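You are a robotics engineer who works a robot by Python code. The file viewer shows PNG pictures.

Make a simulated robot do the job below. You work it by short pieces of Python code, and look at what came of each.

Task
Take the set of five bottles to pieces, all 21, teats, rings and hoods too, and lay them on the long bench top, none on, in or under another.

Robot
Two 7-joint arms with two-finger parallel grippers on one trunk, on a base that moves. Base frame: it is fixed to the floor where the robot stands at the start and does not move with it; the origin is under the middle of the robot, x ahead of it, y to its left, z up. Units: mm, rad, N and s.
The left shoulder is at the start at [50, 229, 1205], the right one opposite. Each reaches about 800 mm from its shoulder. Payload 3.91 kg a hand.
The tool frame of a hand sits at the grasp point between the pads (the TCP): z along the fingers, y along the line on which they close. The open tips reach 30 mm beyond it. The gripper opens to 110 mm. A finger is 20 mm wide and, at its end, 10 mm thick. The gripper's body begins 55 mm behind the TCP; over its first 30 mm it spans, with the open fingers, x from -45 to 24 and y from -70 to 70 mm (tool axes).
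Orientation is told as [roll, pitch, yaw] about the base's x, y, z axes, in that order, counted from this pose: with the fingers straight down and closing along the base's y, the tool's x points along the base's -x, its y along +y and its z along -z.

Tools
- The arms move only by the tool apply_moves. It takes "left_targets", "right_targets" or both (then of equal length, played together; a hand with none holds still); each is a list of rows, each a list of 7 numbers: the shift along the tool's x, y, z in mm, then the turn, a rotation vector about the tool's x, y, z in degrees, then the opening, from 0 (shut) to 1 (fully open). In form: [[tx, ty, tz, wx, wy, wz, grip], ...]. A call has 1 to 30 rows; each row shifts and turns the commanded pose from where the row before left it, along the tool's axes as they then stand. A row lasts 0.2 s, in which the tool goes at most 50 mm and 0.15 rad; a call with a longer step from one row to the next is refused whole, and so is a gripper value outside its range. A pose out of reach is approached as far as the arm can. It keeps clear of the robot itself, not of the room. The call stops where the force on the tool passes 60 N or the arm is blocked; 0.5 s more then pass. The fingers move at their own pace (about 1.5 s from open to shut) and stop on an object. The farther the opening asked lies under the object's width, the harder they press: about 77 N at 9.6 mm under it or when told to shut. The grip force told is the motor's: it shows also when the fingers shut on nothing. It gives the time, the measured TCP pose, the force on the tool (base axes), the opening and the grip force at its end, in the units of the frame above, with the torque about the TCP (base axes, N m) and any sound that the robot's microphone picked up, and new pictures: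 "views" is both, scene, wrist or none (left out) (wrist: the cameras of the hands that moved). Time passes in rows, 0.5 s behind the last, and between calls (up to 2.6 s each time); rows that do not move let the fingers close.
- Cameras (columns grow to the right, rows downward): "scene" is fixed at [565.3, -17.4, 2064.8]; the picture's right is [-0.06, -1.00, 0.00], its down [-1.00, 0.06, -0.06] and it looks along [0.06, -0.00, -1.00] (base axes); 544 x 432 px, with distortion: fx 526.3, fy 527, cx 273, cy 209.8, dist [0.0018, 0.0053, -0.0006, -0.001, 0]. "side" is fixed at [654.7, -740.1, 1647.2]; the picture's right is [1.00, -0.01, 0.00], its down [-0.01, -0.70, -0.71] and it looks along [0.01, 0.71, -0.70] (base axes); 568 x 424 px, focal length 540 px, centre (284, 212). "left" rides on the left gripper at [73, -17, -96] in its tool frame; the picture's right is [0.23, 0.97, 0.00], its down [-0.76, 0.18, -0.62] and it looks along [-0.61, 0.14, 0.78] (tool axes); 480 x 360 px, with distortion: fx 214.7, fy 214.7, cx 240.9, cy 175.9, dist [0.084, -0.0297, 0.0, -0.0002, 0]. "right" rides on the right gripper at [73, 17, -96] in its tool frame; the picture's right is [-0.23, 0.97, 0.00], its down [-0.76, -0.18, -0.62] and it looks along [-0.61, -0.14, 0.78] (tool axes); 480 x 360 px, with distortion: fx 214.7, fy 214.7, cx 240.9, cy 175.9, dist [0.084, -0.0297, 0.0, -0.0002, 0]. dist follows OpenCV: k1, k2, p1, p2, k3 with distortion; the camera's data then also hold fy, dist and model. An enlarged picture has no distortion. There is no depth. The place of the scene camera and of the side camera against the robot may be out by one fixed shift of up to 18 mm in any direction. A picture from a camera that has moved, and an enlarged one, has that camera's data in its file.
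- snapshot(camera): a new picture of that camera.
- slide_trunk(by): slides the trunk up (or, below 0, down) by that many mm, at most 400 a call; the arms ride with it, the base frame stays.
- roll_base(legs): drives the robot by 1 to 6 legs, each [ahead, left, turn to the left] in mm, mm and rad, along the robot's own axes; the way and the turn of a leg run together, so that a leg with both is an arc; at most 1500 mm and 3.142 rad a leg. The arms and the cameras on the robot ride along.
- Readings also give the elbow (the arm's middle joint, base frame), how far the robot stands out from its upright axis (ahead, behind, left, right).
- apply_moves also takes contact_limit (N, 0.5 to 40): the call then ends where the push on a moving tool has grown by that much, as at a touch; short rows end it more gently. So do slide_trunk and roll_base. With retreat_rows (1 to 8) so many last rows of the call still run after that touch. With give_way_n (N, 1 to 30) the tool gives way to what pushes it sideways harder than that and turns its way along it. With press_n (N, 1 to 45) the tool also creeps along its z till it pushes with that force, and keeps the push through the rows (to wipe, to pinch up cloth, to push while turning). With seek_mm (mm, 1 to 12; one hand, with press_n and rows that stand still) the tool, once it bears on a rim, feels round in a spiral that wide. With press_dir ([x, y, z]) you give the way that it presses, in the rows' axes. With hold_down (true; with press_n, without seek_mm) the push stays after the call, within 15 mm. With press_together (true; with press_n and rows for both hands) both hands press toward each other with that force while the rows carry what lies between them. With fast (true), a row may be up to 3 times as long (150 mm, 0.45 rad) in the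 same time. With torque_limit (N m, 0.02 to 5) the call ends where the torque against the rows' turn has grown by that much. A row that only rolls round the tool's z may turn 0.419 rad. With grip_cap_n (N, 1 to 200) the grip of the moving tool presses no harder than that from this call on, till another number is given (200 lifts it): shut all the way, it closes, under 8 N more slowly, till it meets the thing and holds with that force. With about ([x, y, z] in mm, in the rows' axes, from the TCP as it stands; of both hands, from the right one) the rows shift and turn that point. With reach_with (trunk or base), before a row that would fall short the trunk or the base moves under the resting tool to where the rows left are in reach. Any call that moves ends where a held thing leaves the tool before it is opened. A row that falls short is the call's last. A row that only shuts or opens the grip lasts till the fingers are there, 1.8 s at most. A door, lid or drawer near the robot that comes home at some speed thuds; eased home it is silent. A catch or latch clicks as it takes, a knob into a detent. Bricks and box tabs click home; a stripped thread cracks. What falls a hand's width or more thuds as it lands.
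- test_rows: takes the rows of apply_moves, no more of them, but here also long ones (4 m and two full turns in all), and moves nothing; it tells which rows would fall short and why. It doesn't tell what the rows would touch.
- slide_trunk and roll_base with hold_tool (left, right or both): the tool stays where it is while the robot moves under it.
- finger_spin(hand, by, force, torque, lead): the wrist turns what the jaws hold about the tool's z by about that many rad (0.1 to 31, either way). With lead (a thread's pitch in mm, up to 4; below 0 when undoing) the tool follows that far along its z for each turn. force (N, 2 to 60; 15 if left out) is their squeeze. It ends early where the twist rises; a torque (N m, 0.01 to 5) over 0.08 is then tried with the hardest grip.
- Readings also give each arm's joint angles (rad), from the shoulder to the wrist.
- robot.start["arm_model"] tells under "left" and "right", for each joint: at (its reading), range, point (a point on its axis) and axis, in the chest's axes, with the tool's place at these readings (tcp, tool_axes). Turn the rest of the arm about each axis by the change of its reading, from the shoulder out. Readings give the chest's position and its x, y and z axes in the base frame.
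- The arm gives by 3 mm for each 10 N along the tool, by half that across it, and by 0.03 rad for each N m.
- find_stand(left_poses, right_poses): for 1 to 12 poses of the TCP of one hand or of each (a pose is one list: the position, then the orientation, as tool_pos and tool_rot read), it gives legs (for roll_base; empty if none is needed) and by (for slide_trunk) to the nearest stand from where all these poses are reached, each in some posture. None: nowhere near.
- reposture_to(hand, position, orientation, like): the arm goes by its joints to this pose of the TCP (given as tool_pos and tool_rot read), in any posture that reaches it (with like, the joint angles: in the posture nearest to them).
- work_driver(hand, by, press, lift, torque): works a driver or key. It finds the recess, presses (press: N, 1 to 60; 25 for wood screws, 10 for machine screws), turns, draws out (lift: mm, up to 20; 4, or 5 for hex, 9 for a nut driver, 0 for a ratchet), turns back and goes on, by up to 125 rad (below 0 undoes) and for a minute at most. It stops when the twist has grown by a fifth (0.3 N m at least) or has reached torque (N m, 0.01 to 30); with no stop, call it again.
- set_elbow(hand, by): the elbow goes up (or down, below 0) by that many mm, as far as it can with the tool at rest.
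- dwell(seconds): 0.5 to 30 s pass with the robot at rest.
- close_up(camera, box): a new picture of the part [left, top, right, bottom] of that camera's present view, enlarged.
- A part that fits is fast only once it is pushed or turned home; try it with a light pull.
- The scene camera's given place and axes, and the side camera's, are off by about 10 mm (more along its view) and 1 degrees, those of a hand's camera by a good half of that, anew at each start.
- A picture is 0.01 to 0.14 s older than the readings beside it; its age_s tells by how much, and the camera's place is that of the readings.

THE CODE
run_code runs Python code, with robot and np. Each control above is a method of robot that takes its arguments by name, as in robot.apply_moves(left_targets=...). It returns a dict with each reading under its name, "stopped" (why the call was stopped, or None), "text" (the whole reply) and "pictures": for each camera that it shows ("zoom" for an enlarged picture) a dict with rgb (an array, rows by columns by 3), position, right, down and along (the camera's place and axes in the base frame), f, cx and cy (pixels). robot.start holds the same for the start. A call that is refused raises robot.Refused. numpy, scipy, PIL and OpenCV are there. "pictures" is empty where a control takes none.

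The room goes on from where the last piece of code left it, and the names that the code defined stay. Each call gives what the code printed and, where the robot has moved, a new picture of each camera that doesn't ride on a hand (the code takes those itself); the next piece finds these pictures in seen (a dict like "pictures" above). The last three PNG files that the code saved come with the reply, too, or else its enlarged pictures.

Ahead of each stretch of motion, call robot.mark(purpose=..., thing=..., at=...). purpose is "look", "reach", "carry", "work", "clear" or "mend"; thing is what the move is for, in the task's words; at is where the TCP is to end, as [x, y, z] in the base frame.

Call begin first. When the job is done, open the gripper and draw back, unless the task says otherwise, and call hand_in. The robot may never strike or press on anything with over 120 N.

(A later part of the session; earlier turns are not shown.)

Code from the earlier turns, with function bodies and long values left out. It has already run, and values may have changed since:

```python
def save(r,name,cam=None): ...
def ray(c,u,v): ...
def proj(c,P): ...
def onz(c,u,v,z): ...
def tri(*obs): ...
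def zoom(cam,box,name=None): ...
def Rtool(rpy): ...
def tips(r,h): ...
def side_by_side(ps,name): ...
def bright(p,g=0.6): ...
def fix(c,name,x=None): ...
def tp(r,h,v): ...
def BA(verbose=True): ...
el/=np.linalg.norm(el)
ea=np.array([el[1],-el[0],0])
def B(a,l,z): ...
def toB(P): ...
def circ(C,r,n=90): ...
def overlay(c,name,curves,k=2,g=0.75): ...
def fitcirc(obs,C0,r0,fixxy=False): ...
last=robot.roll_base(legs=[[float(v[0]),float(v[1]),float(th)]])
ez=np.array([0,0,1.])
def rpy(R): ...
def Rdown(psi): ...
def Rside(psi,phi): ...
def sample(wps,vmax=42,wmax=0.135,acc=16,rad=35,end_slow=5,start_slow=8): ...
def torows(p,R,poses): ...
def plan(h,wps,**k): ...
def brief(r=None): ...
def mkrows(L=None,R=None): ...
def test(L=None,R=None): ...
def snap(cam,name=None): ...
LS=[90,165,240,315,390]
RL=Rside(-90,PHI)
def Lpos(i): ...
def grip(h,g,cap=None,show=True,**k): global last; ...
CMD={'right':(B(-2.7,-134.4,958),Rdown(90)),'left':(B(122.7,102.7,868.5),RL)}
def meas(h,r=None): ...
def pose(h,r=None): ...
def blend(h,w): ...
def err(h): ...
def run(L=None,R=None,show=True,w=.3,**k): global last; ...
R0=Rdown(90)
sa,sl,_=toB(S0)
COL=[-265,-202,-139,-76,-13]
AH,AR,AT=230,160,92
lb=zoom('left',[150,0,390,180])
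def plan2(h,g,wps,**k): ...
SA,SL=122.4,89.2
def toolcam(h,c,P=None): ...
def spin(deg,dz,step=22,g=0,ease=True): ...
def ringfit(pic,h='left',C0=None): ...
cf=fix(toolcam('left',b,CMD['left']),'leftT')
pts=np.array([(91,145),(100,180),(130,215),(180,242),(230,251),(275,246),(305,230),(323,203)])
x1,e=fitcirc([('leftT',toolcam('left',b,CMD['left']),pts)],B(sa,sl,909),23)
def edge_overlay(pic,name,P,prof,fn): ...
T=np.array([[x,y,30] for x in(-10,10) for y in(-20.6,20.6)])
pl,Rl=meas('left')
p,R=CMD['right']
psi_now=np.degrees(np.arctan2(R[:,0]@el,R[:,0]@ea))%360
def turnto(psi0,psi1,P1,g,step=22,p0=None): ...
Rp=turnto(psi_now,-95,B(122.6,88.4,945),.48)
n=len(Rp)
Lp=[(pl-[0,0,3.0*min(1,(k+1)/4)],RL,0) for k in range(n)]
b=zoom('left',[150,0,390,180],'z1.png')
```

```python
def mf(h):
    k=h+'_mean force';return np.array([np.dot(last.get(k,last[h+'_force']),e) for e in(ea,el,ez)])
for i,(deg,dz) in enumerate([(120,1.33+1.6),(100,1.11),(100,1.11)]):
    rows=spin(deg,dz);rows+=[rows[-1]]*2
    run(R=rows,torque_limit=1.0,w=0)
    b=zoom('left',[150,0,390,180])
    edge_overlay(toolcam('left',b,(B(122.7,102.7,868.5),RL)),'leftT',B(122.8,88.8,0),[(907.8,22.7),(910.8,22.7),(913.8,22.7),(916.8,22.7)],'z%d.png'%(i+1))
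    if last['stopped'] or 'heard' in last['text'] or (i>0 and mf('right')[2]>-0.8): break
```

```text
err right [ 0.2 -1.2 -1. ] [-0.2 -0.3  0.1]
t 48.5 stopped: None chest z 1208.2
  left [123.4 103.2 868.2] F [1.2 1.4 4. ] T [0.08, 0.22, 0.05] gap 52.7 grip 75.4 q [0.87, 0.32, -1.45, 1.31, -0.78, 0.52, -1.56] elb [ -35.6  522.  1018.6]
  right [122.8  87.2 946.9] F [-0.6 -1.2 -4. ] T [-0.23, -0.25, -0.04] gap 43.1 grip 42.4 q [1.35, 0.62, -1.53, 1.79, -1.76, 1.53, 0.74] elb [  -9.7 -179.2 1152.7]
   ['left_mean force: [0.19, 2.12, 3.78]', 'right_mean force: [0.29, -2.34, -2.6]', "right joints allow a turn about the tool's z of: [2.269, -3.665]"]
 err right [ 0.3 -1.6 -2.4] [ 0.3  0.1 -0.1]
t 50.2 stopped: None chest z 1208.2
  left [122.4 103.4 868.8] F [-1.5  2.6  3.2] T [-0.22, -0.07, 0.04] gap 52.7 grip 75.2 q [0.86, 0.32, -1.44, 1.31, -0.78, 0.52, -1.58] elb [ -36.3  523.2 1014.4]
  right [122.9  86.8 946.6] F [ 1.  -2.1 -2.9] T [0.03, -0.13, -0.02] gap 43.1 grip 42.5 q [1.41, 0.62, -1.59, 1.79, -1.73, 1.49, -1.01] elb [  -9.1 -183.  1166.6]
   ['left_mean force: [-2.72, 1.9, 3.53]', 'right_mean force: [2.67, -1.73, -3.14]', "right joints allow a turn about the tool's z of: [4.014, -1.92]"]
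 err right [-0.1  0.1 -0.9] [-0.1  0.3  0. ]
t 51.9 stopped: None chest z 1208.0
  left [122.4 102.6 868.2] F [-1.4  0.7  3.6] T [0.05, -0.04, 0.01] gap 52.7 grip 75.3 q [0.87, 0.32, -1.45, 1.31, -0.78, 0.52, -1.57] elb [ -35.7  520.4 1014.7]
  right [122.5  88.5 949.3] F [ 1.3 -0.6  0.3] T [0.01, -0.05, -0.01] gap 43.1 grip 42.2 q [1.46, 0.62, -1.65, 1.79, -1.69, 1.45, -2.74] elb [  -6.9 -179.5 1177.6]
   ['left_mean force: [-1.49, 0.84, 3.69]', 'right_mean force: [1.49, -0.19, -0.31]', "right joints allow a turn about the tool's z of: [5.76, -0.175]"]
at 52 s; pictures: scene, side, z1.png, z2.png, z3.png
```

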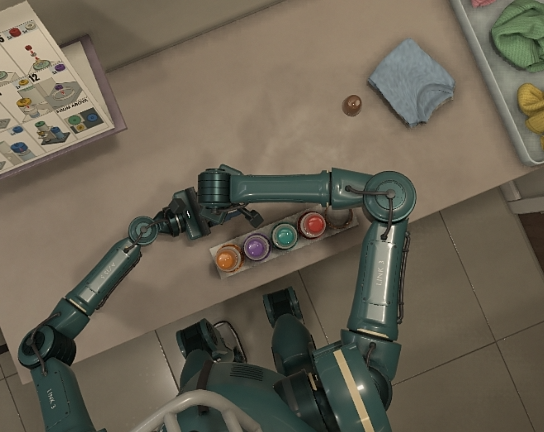

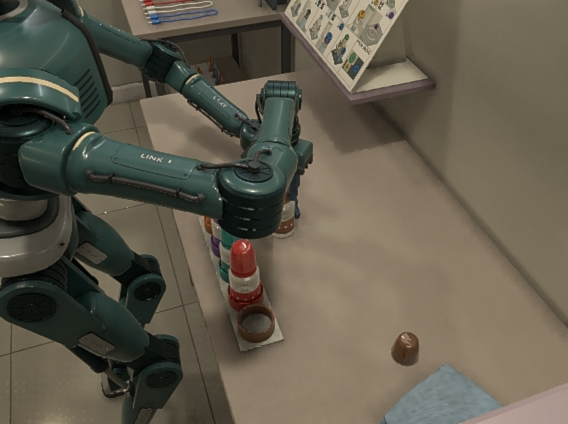

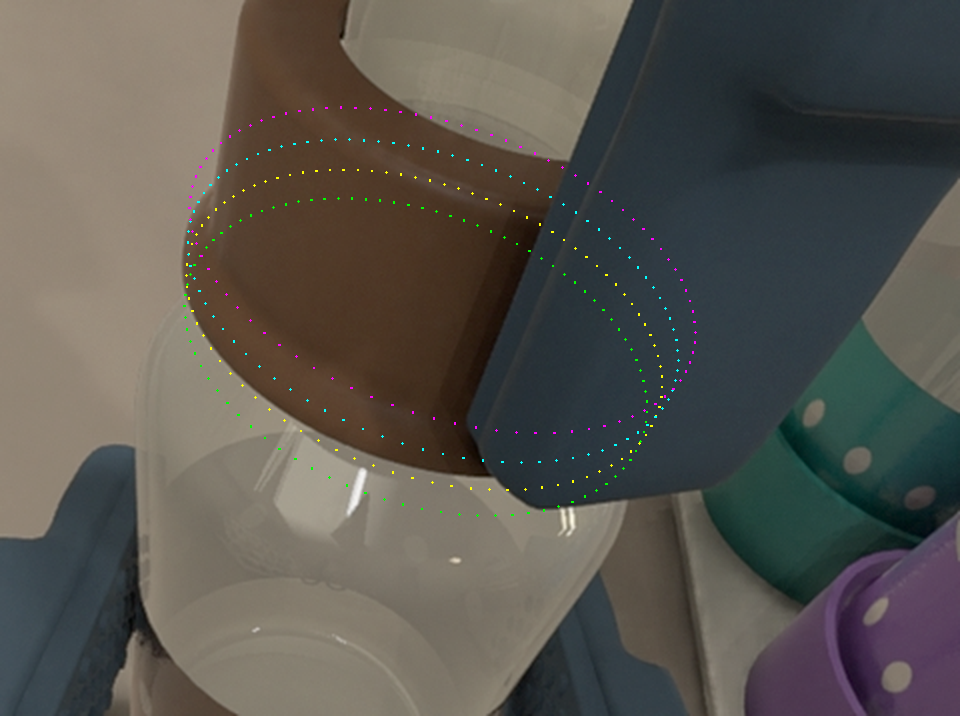

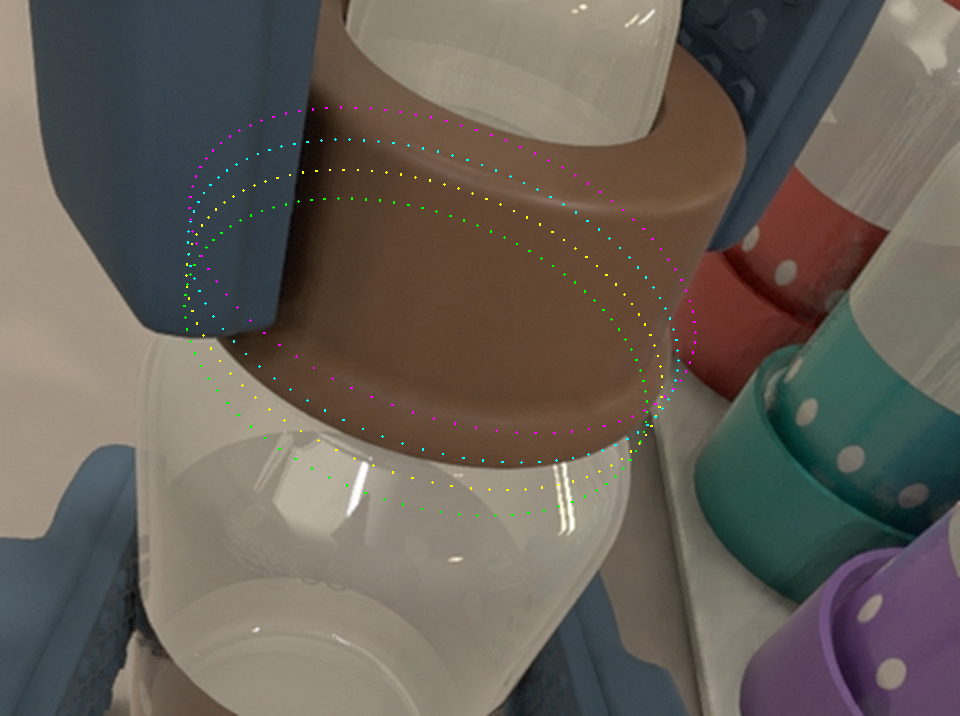

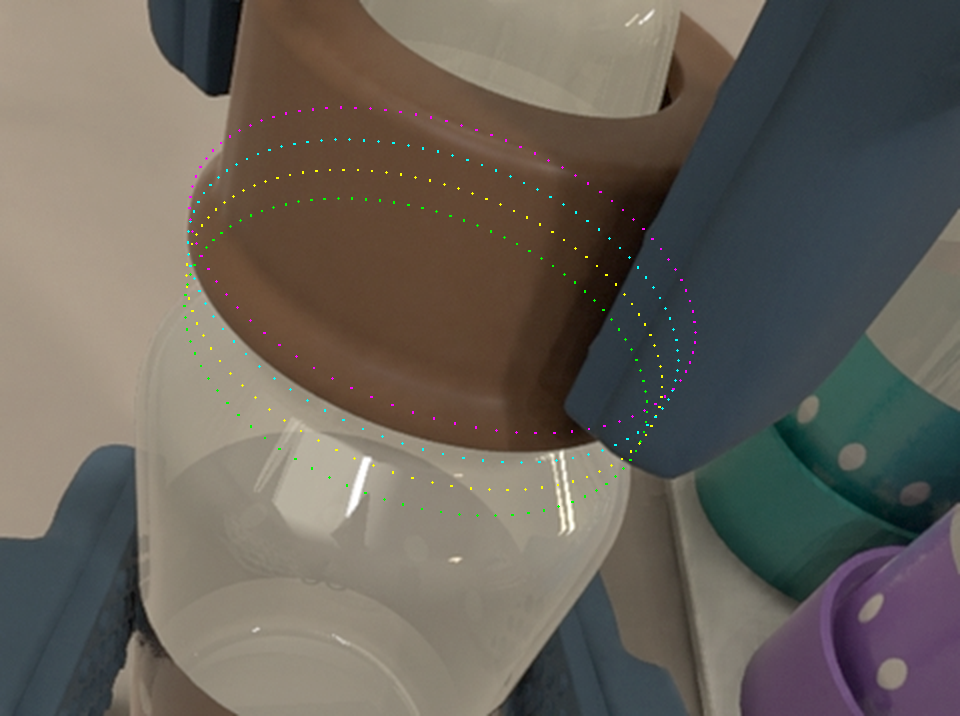

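```python
p,R=CMD['right']
run(R=[(p+0.6*ea+[0,0,4*(k+1)],R,0) for k in range(5)],contact_limit=5,w=0)
b=zoom('left',[150,0,390,180],'z1.png');zoom('right',[170,50,300,190],'z2.png');
```

```text
err right [-0.7 -0.  -0.1] [-0.1  0.3  0.3]
t 53.3 stopped: None chest z 1208.0
  left [122.6 102.4 868.2] F [-0.6  0.6  2.6] T [0.05, 0.0, 0.03] gap 52.7 grip 75.3 q [0.87, 0.32, -1.45, 1.31, -0.78, 0.52, -1.57] elb [ -35.7  520.4 1014.7]
  right [122.5  88.4 970. ] F [-0.6  0.2  0.7] T [0.0, -0.04, 0.01] gap 43.1 grip 42.3 q [1.49, 0.63, -1.63, 1.81, -1.65, 1.49, -2.73] elb [  -6.6 -183.3 1187.5]
   ["right joints allow a turn about the tool's z of: [5.76, -0.175]"]
at 53 s; pictures: scene, side, z1.png, z2.png
```

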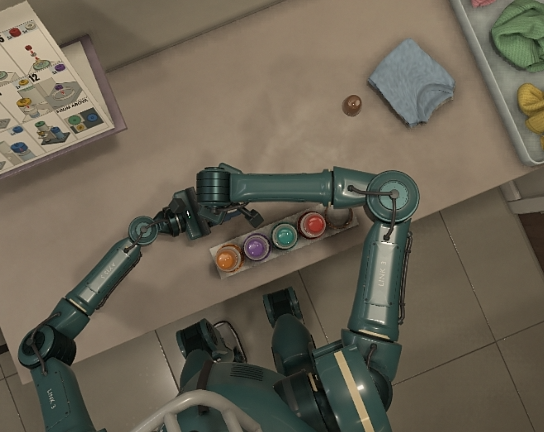

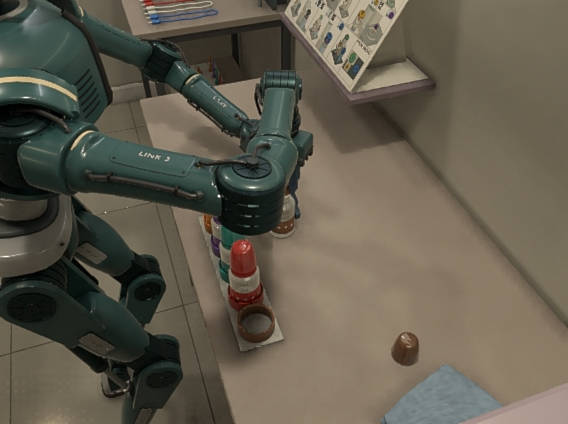

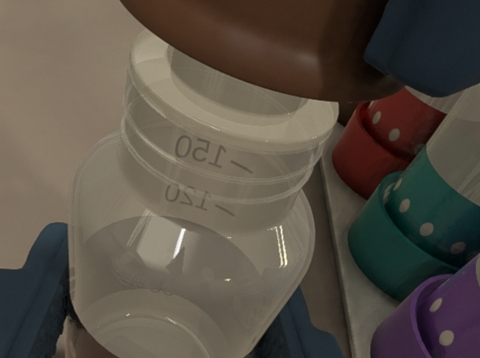

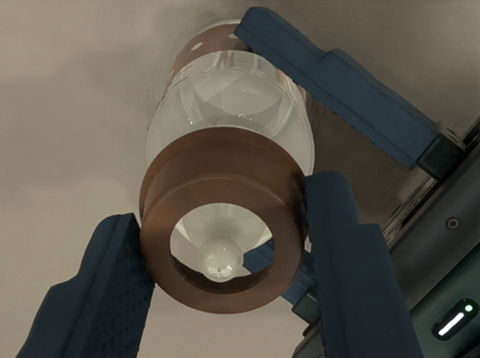

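```python
robot.mark(purpose='carry',thing='brown ring',at=B(AR,COL[0],855).tolist())
p,R=CMD['right'];R2=Rdown(135)
def touch(depth=14,step=2.5,lim=2.5,show=True):
    p,R=CMD['right'];run(R=[(p-[0,0,step*(k+1)],R,0) for k in range(int(depth/step))],contact_limit=lim,show=False)
Rp=plan('right',[(np.r_[p[:2],1030],R,0,18),(B(150,-70,1010),Rdown(175),0,80),(B(AR,COL[0],905),R2,0,30),(B(AR,COL[0],861),R2,0)],vmax=42,acc=14)
print(len(Rp));r=test(R=Rp)
if 'every row is in reach' in r['text']:
    run(R=Rp);touch()
sb=zoom('side',[245,168,320,243]);lb=zoom('left',[150,0,390,180]);cb=zoom('scene',[195,170,260,228])
prof=[(922,18),(925,18),(930,12.3),(940,12),(957,5.5)]
edge_overlay(toolcam('left',lb,(B(122.7,102.7,868.5),RL)),'leftT',B(122.8,88.8,0),prof,'z1.png')
edge_overlay(sb,'side',B(122.0,88.8,0),prof,'z2.png')
snap('right','z3.png');
```

```text
17
every row is in reach
 err right [-0.1  0.1  1.5] [ 0.3 -0.1  0.2]
t 57.1 stopped: None chest z 1205.7
  left [122.7 102.3 868.2] F [-0.8  1.7  3. ] T [0.05, -0.02, 0.03] gap 52.7 grip 75.2 q [0.87, 0.32, -1.45, 1.32, -0.78, 0.52, -1.56] elb [ -31.9  521.7 1017.6]
  right [ 159.9 -264.9  862.5] F [-0.2 -0.7  0. ] T [0.02, 0.03, 0.02] gap 43.1 grip 42.0 q [1.29, 1.11, -1.68, 1.24, -1.58, 1.2, -2.21] elb [-119.  -282.6 1161.4]
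   ["right joints allow a turn about the tool's z of: [5.236, -0.698]"]
t 58.4 stopped: stopped in row 4 (right hand): the force on the tool changed by as much as was asked; the commanded pose now lies on the row's line, as far along as the tool got chest z 1205.6
  left [122.6 102.4 868.3] F [-0.9 -0.   0.9] T [0.01, -0.04, 0.03] gap 52.7 grip 75.8 q [0.88, 0.32, -1.45, 1.32, -0.78, 0.52, -1.56] elb [ -36.9  521.3 1014.9]
  right [ 158.3 -264.9  857.4] F [0.7 0.4 0.2] T [0.0, -0.01, 0.01] gap 43.1 grip 42.2 q [1.28, 1.1, -1.68, 1.24, -1.58, 1.19, -2.21] elb [-118.7 -281.9 1160.4]
   ["right joints allow a turn about the tool's z of: [5.236, -0.698]", "stopped in row 4 (right hand): the force on the tool changed by as much as was asked; the commanded pose now lies on the row's line, as far along as the tool got"]
at 58 s; pictures: scene, side, z1.png, z2.png, z3.png
```

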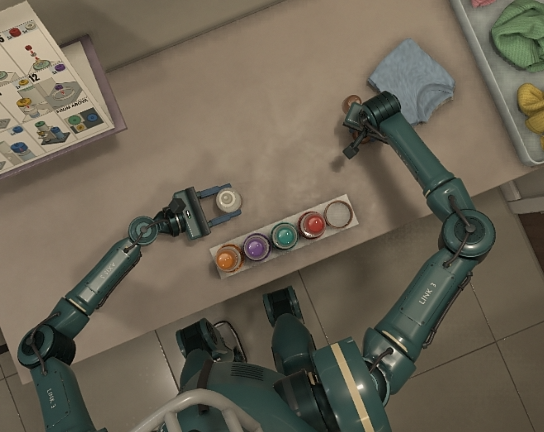

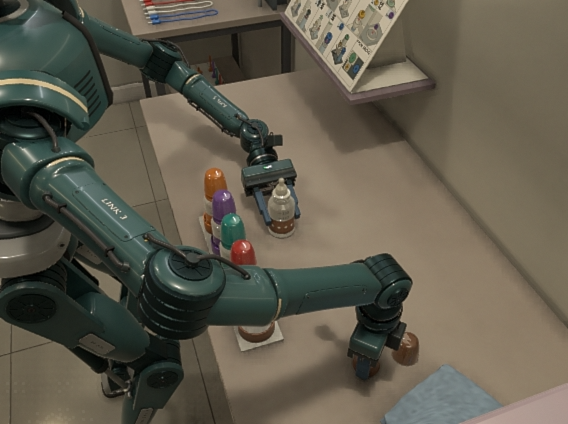

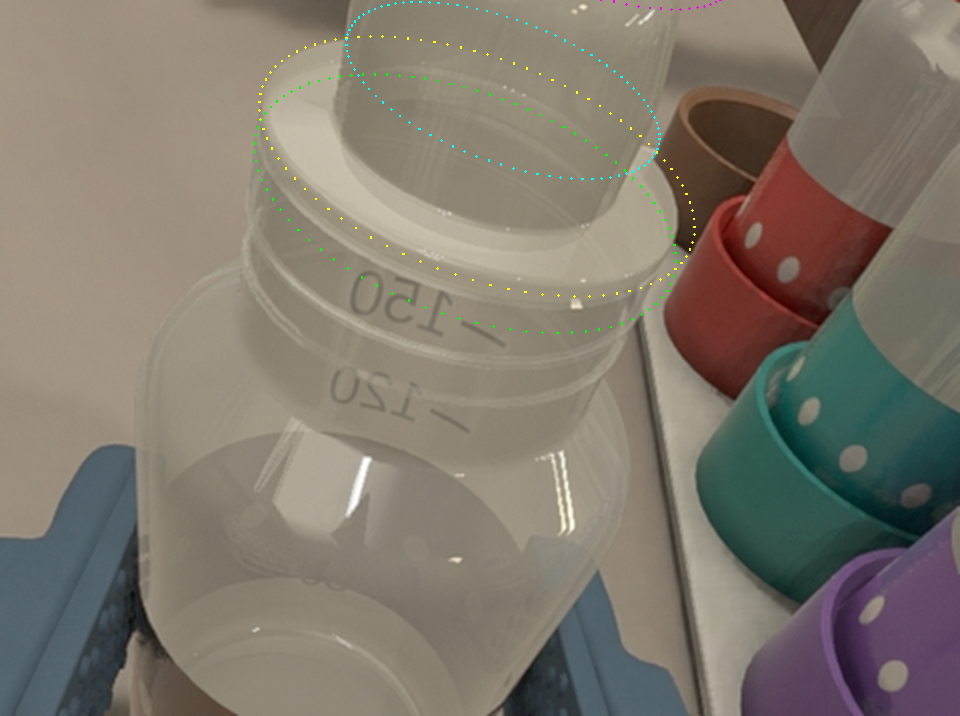

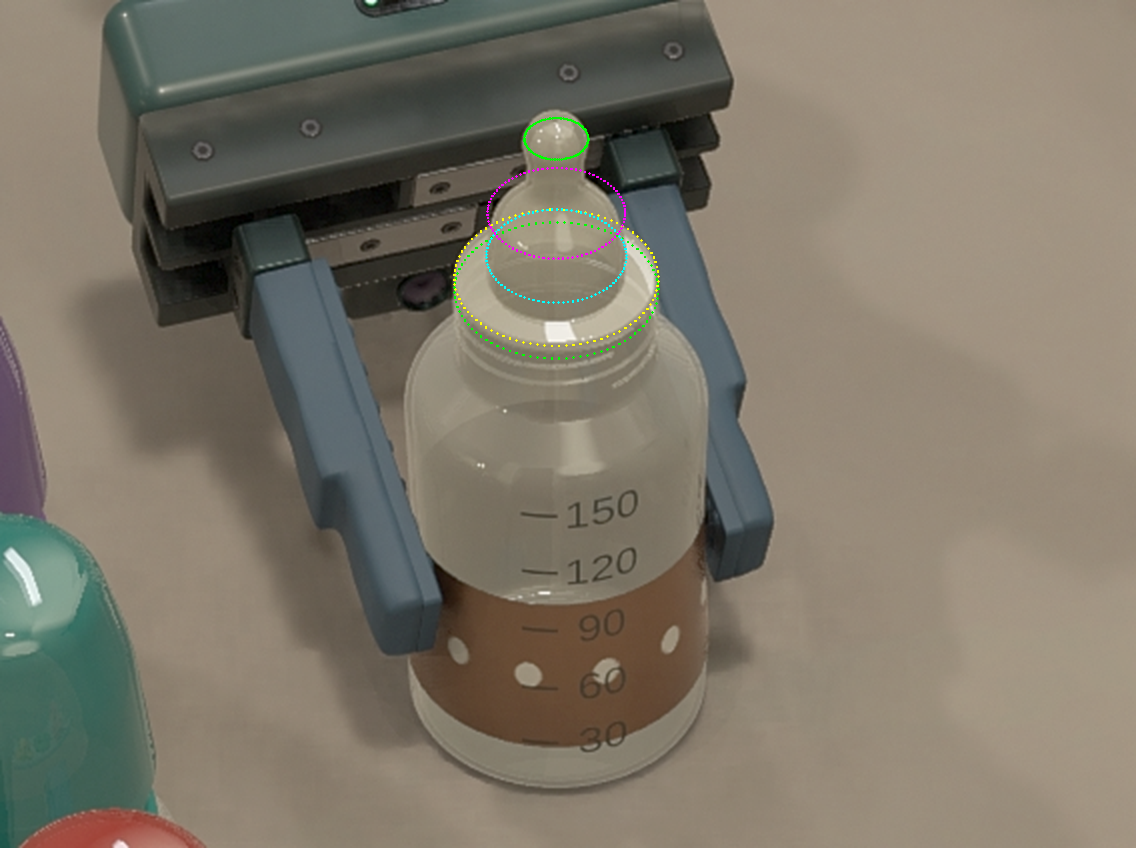

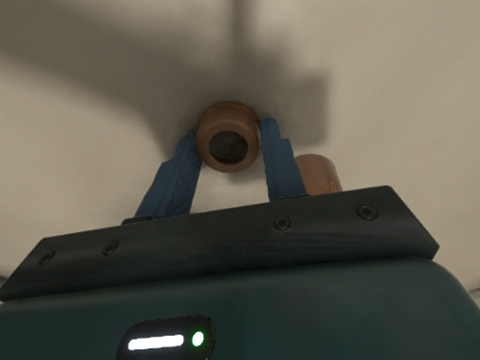

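```python
ZT=957
robot.mark(purpose='reach',thing='teat of the brown bottle',at=B(SA,88.5,ZT).tolist())
p,R=CMD['right']
Rp=plan2('right',.5,[(p+[0,0,55],R2,.5,25),(B(150,-80,1005),R2,.45,80),(B(SA,88.5,1012),R2,.4,18),(B(SA,88.5,ZT),R2,.38)],vmax=42)
print(len(Rp));r=test(R=Rp)
if 'every row is in reach' in r['text']:
    run(R=Rp);grip('right',0,12)
    lb=zoom('left',[150,0,390,180],'z1.png')
    robot.mark(purpose='carry',thing='teat of the brown bottle',at=B(AT,COL[0],856).tolist())
    p,R=CMD['right']
    run(R=[(p+[0,0,4*(k+1)],R,0) for k in range(4)],contact_limit=10)
    lb=zoom('left',[150,0,390,180],'z2.png');zoom('right',[170,50,300,190],'z3.png')
```

```text
15
every row is in reach
 err right [ 0.4 -1.1 -0.5] [-0.1  0.4 -0.1]
t 62.0 stopped: None chest z 1208.4
  left [122.8 102.5 868.3] F [-0.5  0.8  0.6] T [-0.03, -0.01, -0.02] gap 52.7 grip 75.3 q [0.87, 0.32, -1.45, 1.31, -0.78, 0.52, -1.56] elb [ -35.7  522.3 1015.9]
  right [122.8  87.4 956.5] F [-0.2 -0.  -0.4] T [0.03, -0.04, 0.0] gap 43.0 grip 0.2 q [1.46, 0.63, -1.62, 1.8, -1.68, 1.47, -1.18] elb [  -8.8 -181.1 1179.4]
   ["right joints allow a turn about the tool's z of: [4.189, -1.745]"]
t 63.8 stopped: None chest z 1208.4
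  left [122.8 102.4 868.3] F [-0.2  0.6 -0.8] T [0.03, -0.02, 0.01] gap 52.7 grip 75.6 q [0.87, 0.32, -1.45, 1.31, -0.78, 0.52, -1.56] elb [ -35.7  522.3 1015.9]
  right [122.7  87.4 956.7] F [0.2 0.2 0.3] T [0.0, -0.01, -0.01] gap 23.3 grip 15.2 q [1.46, 0.63, -1.62, 1.81, -1.68, 1.47, -1.18] elb [  -8.8 -181.1 1179.4]
   ['left_mean force: [-0.04, -0.07, 0.06]', 'right_mean force: [-0.12, -0.02, 0.0]', "right joints allow a turn about the tool's z of: [4.189, -1.745]"]
 err right [ 0.7 -0.8 -0.6] [-0.2  0.3 -0.1]
t 65.1 stopped: None chest z 1208.4
  left [122.8 102.4 868.3] F [0.5 0.5 0.2] T [0.0, -0.04, 0.01] gap 52.7 grip 75.2 q [0.87, 0.32, -1.45, 1.31, -0.78, 0.52, -1.56] elb [ -35.7  522.3 1015.9]
  right [123.2  87.4 972.3] F [ 0.1  0.6 -0.1] T [-0.01, 0.01, 0.01] gap 23.3 grip 15.5 q [1.48, 0.63, -1.6, 1.81, -1.66, 1.5, -1.18] elb [  -7.6 -185.9 1183.9]
   ["right joints allow a turn about the tool's z of: [4.189, -1.745]", 'heard: pop']
at 65 s; pictures: scene, side, z1.png, z2.png, z3.png
```

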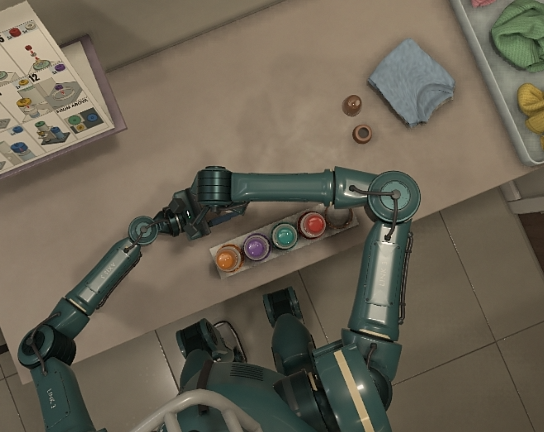

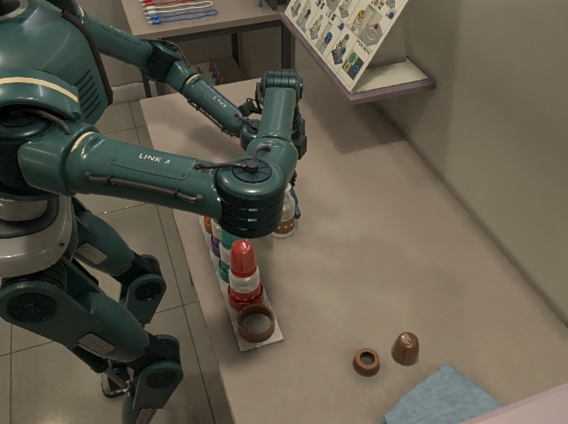

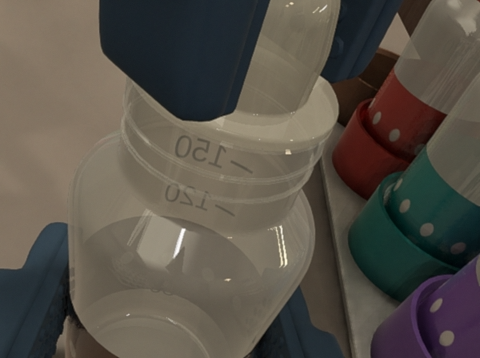

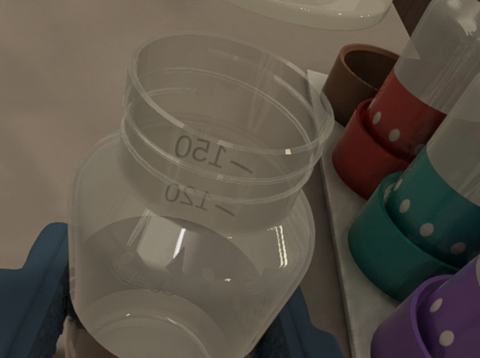

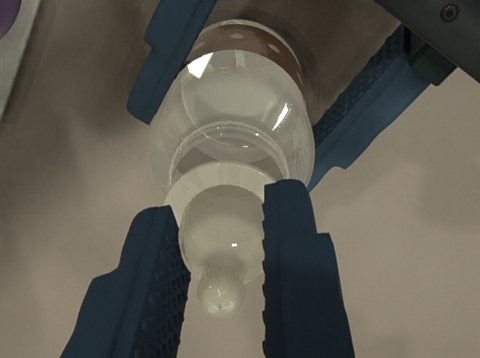

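```python
def Lnext(i,wait=6):
    p,R=CMD['left'];g=.76
    return [(p,R,g)]*wait+sample([(p,R,g),(B(123,LS[i],863.5)-15*RL[:,2],RL,g)],vmax=20,acc=8)
LS=[88.5,164,239.5,315,390.5]
p,R=CMD['right']
Rp=plan('right',[(np.r_[p[:2],995],R,0,15),(B(112,-120,985),R2,0,80),(B(AT,COL[0],900),R2,0,25),(B(AT,COL[0],861),R2,0)],vmax=40,acc=14)
Lp=Lnext(1)
print(len(Rp),len(Lp));r=test(Lp,Rp)
if 'every row is in reach' in r['text']:
    run(Lp,Rp);touch()
side_by_side([snap('right'),snap('left')],'z1.png')
```

```text
13 11
every row is in reach
 err left [-1.5 -1.  -0.3] [-0.1  0.1 -0.1]
 err right [ 0.1 -1.2 -0.4] [-0.2 -0.   0. ]
t 68.2 stopped: None chest z 1205.2
  left [121.5 177.3 867.8] F [ 0.1 -0.3 -0.6] T [0.01, -0.01, 0.01] gap 83.7 grip 0.1 q [0.83, 0.52, -1.38, 1.42, -0.76, 0.61, -1.62] elb [ -61.9  577.1 1017.6]
  right [  92.1 -266.2  860.6] F [-0.  -0.1  0.6] T [0.01, -0.03, -0.02] gap 23.3 grip 15.6 q [1.3, 1.32, -1.74, 1.54, -1.63, 1.14, -2.12] elb [-179.3 -309.5 1177.2]
   ["left joints allow a turn about the tool's z of: [1.571, -5.76]", "right joints allow a turn about the tool's z of: [5.061, -0.873]"]
t 69.7 stopped: stopped in row 5 (right hand): the force on the tool changed by as much as was asked; the commanded pose now lies on the row's line, as far along as the tool got chest z 1205.1
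  left [121.5 177.3 867.7] F [0. 0. 0.] T [0.04, 0.0, 0.01] gap 83.7 grip 0.1 q [0.83, 0.52, -1.38, 1.42, -0.76, 0.61, -1.62] elb [ -61.9  577.1 1017.6]
  right [  91.6 -264.1  854. ] F [ 0.  -0.2  0.5] T [-0.04, 0.01, 0.03] gap 23.3 grip 15.1 q [1.29, 1.31, -1.75, 1.53, -1.63, 1.12, -2.12] elb [-176.3 -308.9 1176.4]
   ["right joints allow a turn about the tool's z of: [5.061, -0.873]", "stopped in row 5 (right hand): the force on the tool changed by as much as was asked; the commanded pose now lies on the row's line, as far along as the tool got"]
at 70 s; pictures: scene, side, z1.png
```

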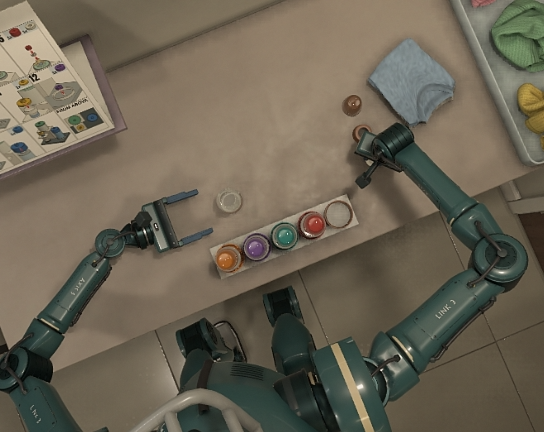

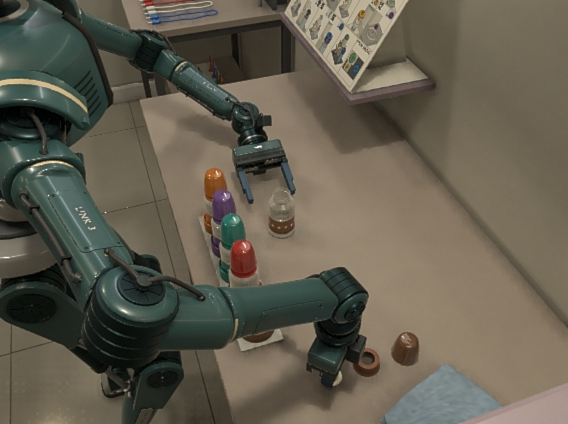

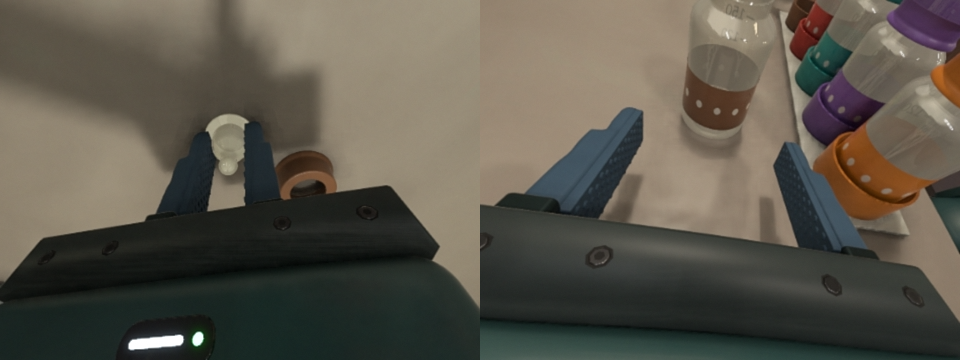

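```python
NAMES=['brown','red','teal','purple','orange'];LR=[-134,-66,2,70,138];ZH=958.5
def ok(L=None,R=None):
    r=robot.test_rows(**mkrows(L,R))
    if 'every row is in reach' not in r['text']: raise RuntimeError(r['text'])
def go(L=None,R=None,**k):
    ok(L,R);run(L,R,**k)
    if last['stopped']: raise RuntimeError(last['stopped'])
def reach_bottle(i):
    robot.mark(purpose='reach',thing=NAMES[i]+' bottle by its hood',at=B(-.5,LR[i],ZH).tolist())
    p,R=CMD['right'];a,l,_=toB(p)
    Rp=plan2('right',.38,[(p+[0,0,70],R,.4,22),(B(35,LR[i]-75,1032),Rdown(105),.56,50),(B(-.5,LR[i],1035),R0,.57,18),(B(-.5,LR[i],ZH),R0,.56)],vmax=40)
    go(R=Rp)
reach_bottle(1)
rb=zoom('right',[150,50,310,210])
overlay(toolcam('right',rb,CMD['right']),'rightT',[circ(B(-.5,LR[1],z),r) for z,r in[(852,32.5),(914,23),(935,23),(962,19)]]).save('z1.png')
```

```text
err right [ 0.5  0.3 -0.6] [0.3 0.2 0. ]
t 73.0 stopped: None chest z 1205.2
  left [121.6 177.3 867.8] F [ 0.  -0.5  0.2] T [0.02, -0.01, 0.02] gap 83.7 grip 0.1 q [0.83, 0.52, -1.38, 1.42, -0.76, 0.61, -1.62] elb [ -61.9  577.1 1017.6]
  right [ -0.  -65.7 957.9] F [-0.1 -0.1  0.3] T [-0.03, -0.01, -0.01] gap 61.8 grip 0.1 q [1.42, 1.31, -1.64, 2.32, -1.74, 1.44, -0.55] elb [-173.9 -309.1 1191.3]
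   ["right joints allow a turn about the tool's z of: [3.491, -2.443]"]
at 73 s; pictures: scene, side, z1.png
```

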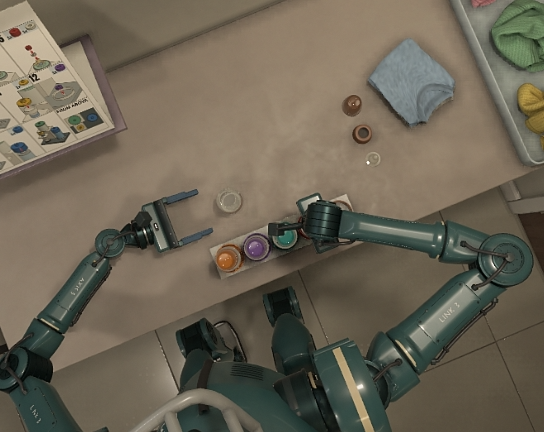

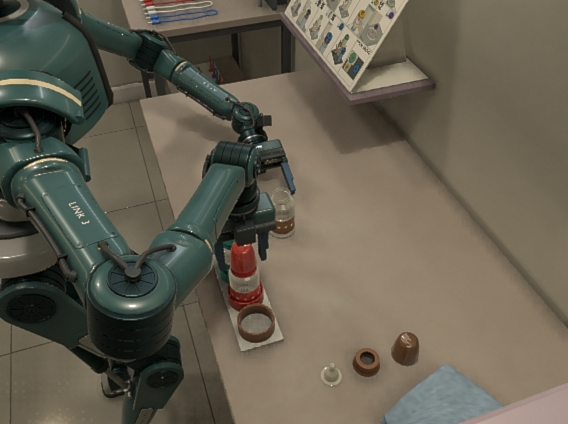

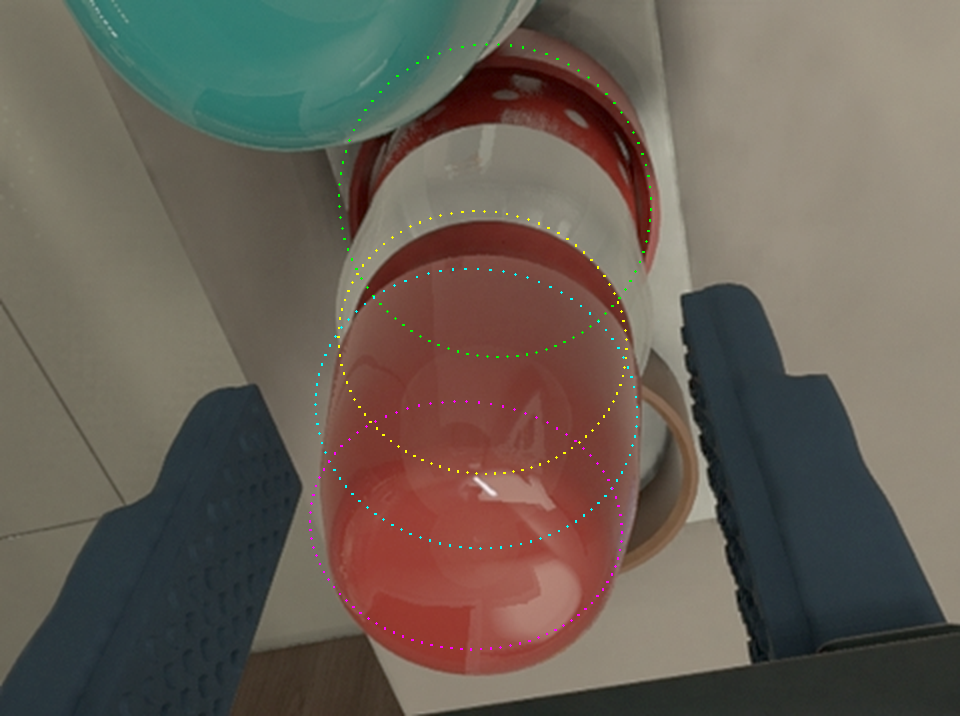

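```python
def carry_bottle(i):
    global SA,SL
    grip('right',0,25,show=False)
    print('gap',last['right_finger_gap'],mf('right'));assert 44<last['right_finger_gap']<49
    SA,SL,_=toB(.5*(CMD['left'][0]+meas('left')[0])+15*RL[:,2])
    robot.mark(purpose='carry',thing=NAMES[i]+' bottle',at=B(SA,SL,952).tolist())
    p,R=CMD['right'];a,l,_=toB(p)
    w=[(np.r_[p[:2],1035],R0,0,28)]
    if i<4: w+=[(B(105,l+15,1085),R0,0,45)]
    else: w+=[(B(45,l+70,1085),R0,0,45)]
    w+=[(B(SA,SL,1088),R0,0,28),(B(SA,SL,958),R0,0)]
    go(R=plan('right',w,vmax=36,acc=10,start_slow=4))
    touch()
carry_bottle(1)
side_by_side([snap('right'),snap('left')],'z1.png')
```

```text
gap 46.8 [ 0.2 -0.1 -0. ]
 err right [-0.7  0.1 -2.4] [-0.1 -0.2 -0.1]
t 78.3 stopped: None chest z 1210.6
  left [121.4 177.2 867.8] F [ 0.8  0.1 -0.5] T [-0.01, 0.04, 0.01] gap 83.7 grip 0.1 q [0.82, 0.51, -1.38, 1.4, -0.76, 0.62, -1.63] elb [ -61.4  575.1 1021.2]
  right [121.3 163.5 955.6] F [-0.3  0.2 -0.9] T [-0.04, -0.01, 0.03] gap 46.8 grip 22.0 q [1.46, 0.4, -1.64, 1.7, -1.69, 1.47, -0.27] elb [  23.  -117.9 1177.9]
   ["right joints allow a turn about the tool's z of: [3.316, -2.618]"]
t 79.6 stopped: stopped in row 4 (right hand): the force on the tool changed by as much as was asked; the commanded pose now lies on the row's line, as far along as the tool got chest z 1210.5
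  left [121.5 177.3 867.7] F [0.4 0.3 0.1] T [-0.02, 0.0, 0.02] gap 83.7 grip 0.1 q [0.82, 0.51, -1.38, 1.4, -0.76, 0.62, -1.63] elb [ -61.4  575.1 1021.2]
  right [121.8 162.9 952.7] F [-0.5 -0.5  0.7] T [0.0, -0.01, -0.03] gap 46.8 grip 21.7 q [1.46, 0.4, -1.65, 1.69, -1.69, 1.47, -0.27] elb [  22.  -119.3 1175.8]
   ["right joints allow a turn about the tool's z of: [3.316, -2.618]", "stopped in row 4 (right hand): the force on the tool changed by as much as was asked; the commanded pose now lies on the row's line, as far along as the tool got"]
at 80 s; pictures: scene, side, z1.png
```

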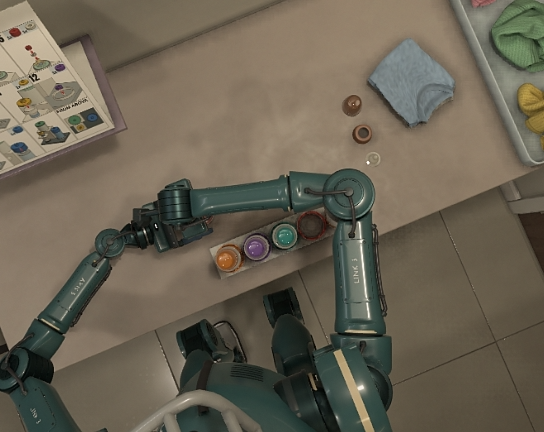

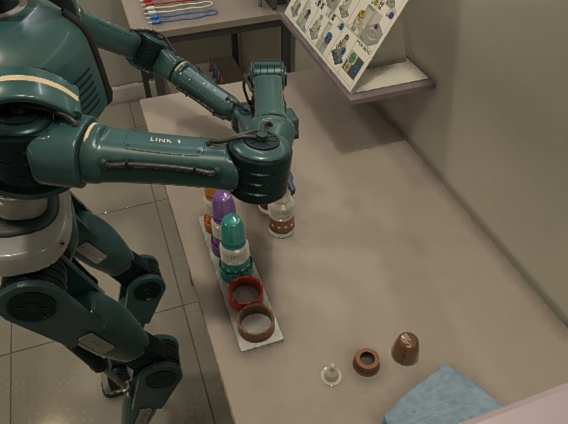

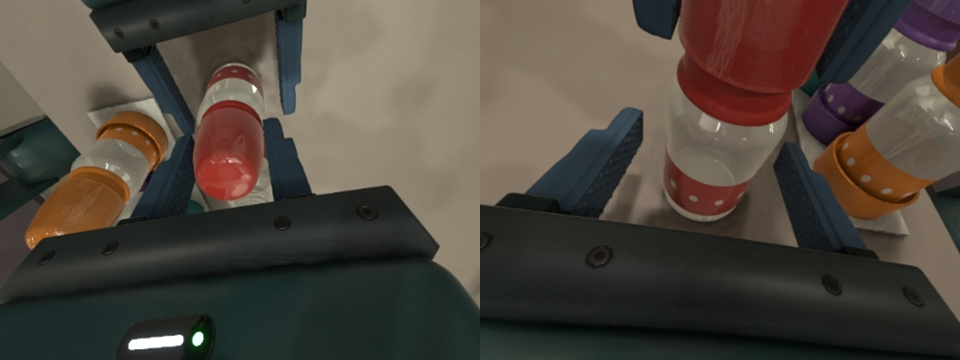

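```python
def hood(i):
    global J7
    J7=last['right_joint angles'][6]
    robot.mark(purpose='reach',thing=NAMES[i]+' bottle',at=CMD['left'][0].tolist())
    grip('left',0,75,show=False);print('L gap',last['left_finger_gap'],mf('left'),mf('right'));assert 50<last['left_finger_gap']<57
    p,R=CMD['right']
    robot.mark(purpose='work',thing=NAMES[i]+' hood',at=(p+[0,0,18]).tolist())
    run(R=[(p+[0,0,3.*(k+1)],R0,0) for k in range(6)],contact_limit=30,grip_cap_n=35)
    assert not last['stopped'] and 'pop' in last['text'] and last['right_finger_gap']>44
    robot.mark(purpose='carry',thing=NAMES[i]+' hood',at=B(AH,COL[i],852).tolist())
    p,R=CMD['right'];l=toB(p)[1]
    go(R=plan('right',[(np.r_[p[:2],1030],R0,0,20),(B(195,COL[i]+min(150,.5*(l-COL[i])),1005),R0,0,80),(B(AH,COL[i],915),R0,0,30),(B(AH,COL[i],857),R0,0)],vmax=42,acc=14))
    touch()
def ringmeas(fn='z1.png'):
    b=zoom('left',[150,0,390,180]);P=CMD['left']
    c=P[0]+15*P[1][:,2];c[2]=0
    edge_overlay(toolcam('left',b,P),'leftT',c,[(907.8,22.7),(910.8,22.7),(927.5,19.5),(897,27.3)],fn);return b
hood(1);b=ringmeas();zoom('scene',[150,150,280,260],'z2.png');
```

```text
L gap 54.3 [-0.1  0.1 -0.2] [-0.2  0.   0.3]
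 err right [-0.6  0.7  2.1] [-0.1 -0.2 -0.1]
t 82.3 stopped: None chest z 1210.6
  left [121.3 177.2 867.7] F [-0.1 -0.4 -0.3] T [0.01, 0.03, -0.01] gap 54.3 grip 76.6 q [0.82, 0.51, -1.38, 1.4, -0.76, 0.62, -1.63] elb [ -61.4  575.1 1021.2]
  right [121.2 163.6 972.8] F [ 0.2 -0.5  0.3] T [0.03, 0.0, 0.01] gap 46.6 grip 30.6 q [1.48, 0.41, -1.62, 1.7, -1.67, 1.5, -0.27] elb [  25.9 -122.3 1186. ]
   ["right joints allow a turn about the tool's z of: [3.316, -2.618]", 'heard: pop']
 err right [-0.5 -0.2 -2.6] [ 0.4  0.1 -0.1]
t 85.7 stopped: None chest z 1210.6
  left [121.4 177.3 867.7] F [-1.   0.1 -0.2] T [-0.01, 0.05, 0.01] gap 54.3 grip 76.6 q [0.82, 0.51, -1.38, 1.4, -0.76, 0.62, -1.63] elb [ -61.4  575.1 1021.2]
  right [ 229.5 -202.2  854.4] F [-0.3  0.2 -0.3] T [-0.01, 0.01, 0.01] gap 46.6 grip 29.7 q [1.25, 0.81, -1.57, 0.96, -1.62, 1.26, -1.42] elb [ -55.6 -226.5 1138. ]
   ["right joints allow a turn about the tool's z of: [4.363, -1.571]"]
t 86.9 stopped: stopped in row 4 (right hand): the force on the tool changed by as much as was asked; the commanded pose now lies on the row's line, as far along as the tool got chest z 1210.5
  left [121.2 177.3 867.7] F [ 0.  -0.3  1.1] T [0.0, 0.02, -0.03] gap 54.3 grip 76.3 q [0.82, 0.51, -1.38, 1.4, -0.76, 0.62, -1.63] elb [ -61.4  575.1 1021.2]
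  right [ 231.4 -201.1  849.8] F [ 0.5 -0.4  0.5] T [-0.01, 0.02, 0.02] gap 46.6 grip 29.2 q [1.24, 0.81, -1.57, 0.95, -1.62, 1.25, -1.42] elb [ -49.9 -227.5 1137.3]
   ["right joints allow a turn about the tool's z of: [4.363, -1.571]", "stopped in row 4 (right hand): the force on the tool changed by as much as was asked; the commanded pose now lies on the row's line, as far along as the tool got"]
at 87 s; pictures: scene, side, z1.png, z2.png
```

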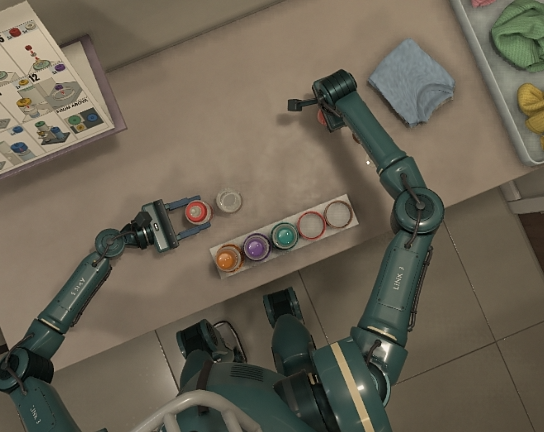

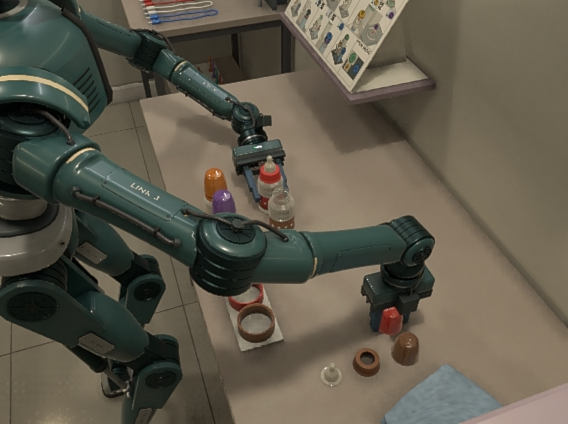

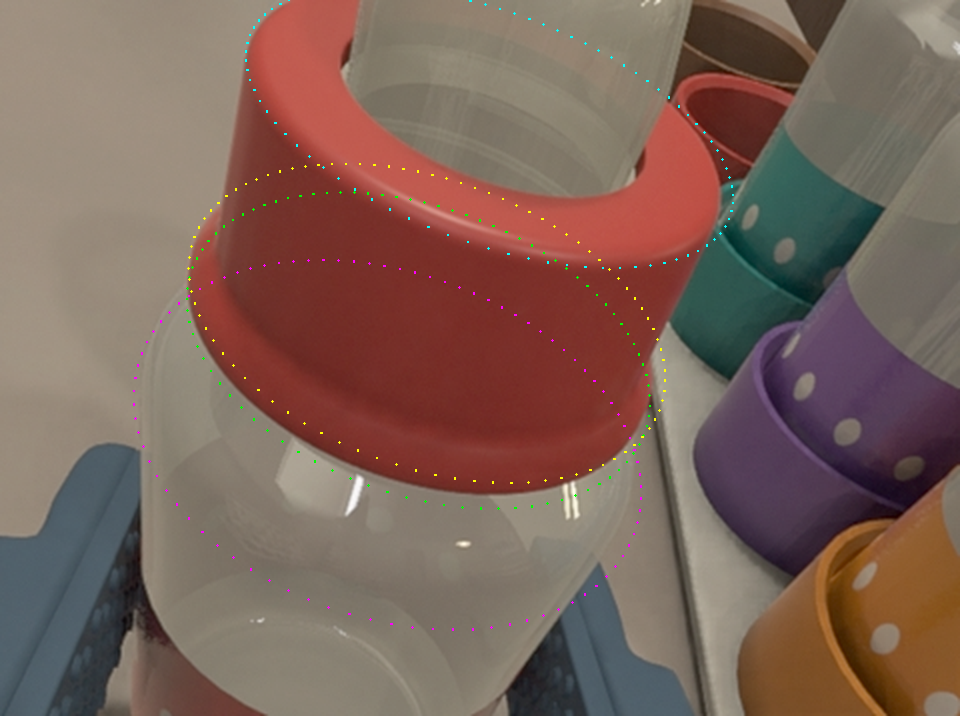

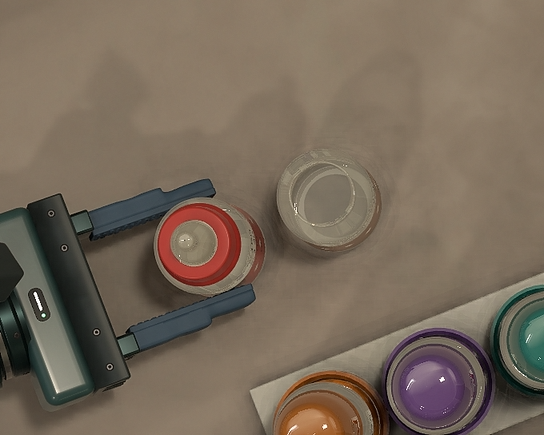

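```python
def psirange():
    return 90-np.degrees(2.86-J7),90+np.degrees(2.86+J7)
def reach_ring(i,dz=0):
    global P0,P1
    lo,hi=psirange();P1=hi-4;P0=P1-300;print('psi',lo,hi)
    robot.mark(purpose='reach',thing=NAMES[i]+' ring',at=B(SA,SL,942).tolist())
    p,R=CMD['right'];l=toB(p)[1]
    go(R=plan2('right',.53,[(p+[0,0,68],R0,.53,20),(B(185,l+.45*(SL-l),1015),Rdown(90+.5*(P0-90)),.53,80),(B(SA,SL,1018),Rdown(P0+8),.52,18),(B(SA,SL,985),Rdown(P0),.51,0),(B(SA,SL,942.5+dz),Rdown(P0),.5)],vmax=42,wmax=.147))
    grip('right',0,55,show=False);print('gap',last['right_finger_gap'],mf('right'),mf('left'));assert 40<last['right_finger_gap']<45
def stroke(psi0,psi1,slow,preload=0):
    p=CMD['right'][0];a=[]
    steps=[6,10,12,14,16,18] if slow else [11]
    s=list(steps)
    while sum(s)+11<psi1-psi0: s.append(22)
    s.append(11);t=np.cumsum(s)*(psi1-psi0)/sum(s)
    return [(p+[0,0,4*x/360+preload*min(1,x/90)],Rdown(psi0+x),0) for x in t]
def stroke1(i):
    robot.mark(purpose='work',thing=NAMES[i]+' ring',at=(CMD['right'][0]+[0,0,7]).tolist())
    go(R=stroke(P0,P1,True),torque_limit=1.4,w=0)
reach_ring(1,dz=.5);stroke1(1);ringmeas();snap('right','z2.png');
```

```text
psi -89.45038143497382 238.28147737985705
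 err right [-2.2 -1.  -0.8] [-0.1  0.2 -0.1]
t 92.6 stopped: None chest z 1207.9
  left [121.4 177.3 867.7] F [-0.4 -1.   0.8] T [-0.03, 0.03, 0.01] gap 54.3 grip 76.9 q [0.82, 0.51, -1.38, 1.41, -0.76, 0.62, -1.62] elb [ -59.7  577.4 1021.6]
  right [119.8 162.3 942.2] F [ 0.1 -0.6 -0.8] T [-0.01, 0.01, 0.0] gap 55.7 grip 0.1 q [1.38, 0.41, -1.57, 1.69, -1.76, 1.52, 2.44] elb [  18.5 -120.9 1150.7]
   ["right joints allow a turn about the tool's z of: [0.524, -5.411]"]
gap 43.2 [ 0.6  0.2 -0.1] [-0.4 -0.2  0.3]
 err right [-1.1  0.1  3.2] [ 0.5 -0.2 -0. ]
t 98.6 stopped: None chest z 1205.4
  left [120.9 177.8 867.4] F [-3.3  2.2 -0.1] T [0.05, -0.05, 0.01] gap 54.3 grip 76.4 q [0.83, 0.52, -1.39, 1.43, -0.76, 0.61, -1.62] elb [ -58.2  578.5 1019.3]
  right [120.2 163.2 949.3] F [ 2.7 -0.6  4.9] T [-0.07, -0.01, -0.04] gap 41.7 grip 42.2 q [1.54, 0.39, -1.75, 1.7, -1.63, 1.39, -2.77] elb [  23.  -117.7 1194.3]
   ["right joints allow a turn about the tool's z of: [5.76, -0.175]"]
at 99 s; pictures: scene, side, z1.png, z2.png
```

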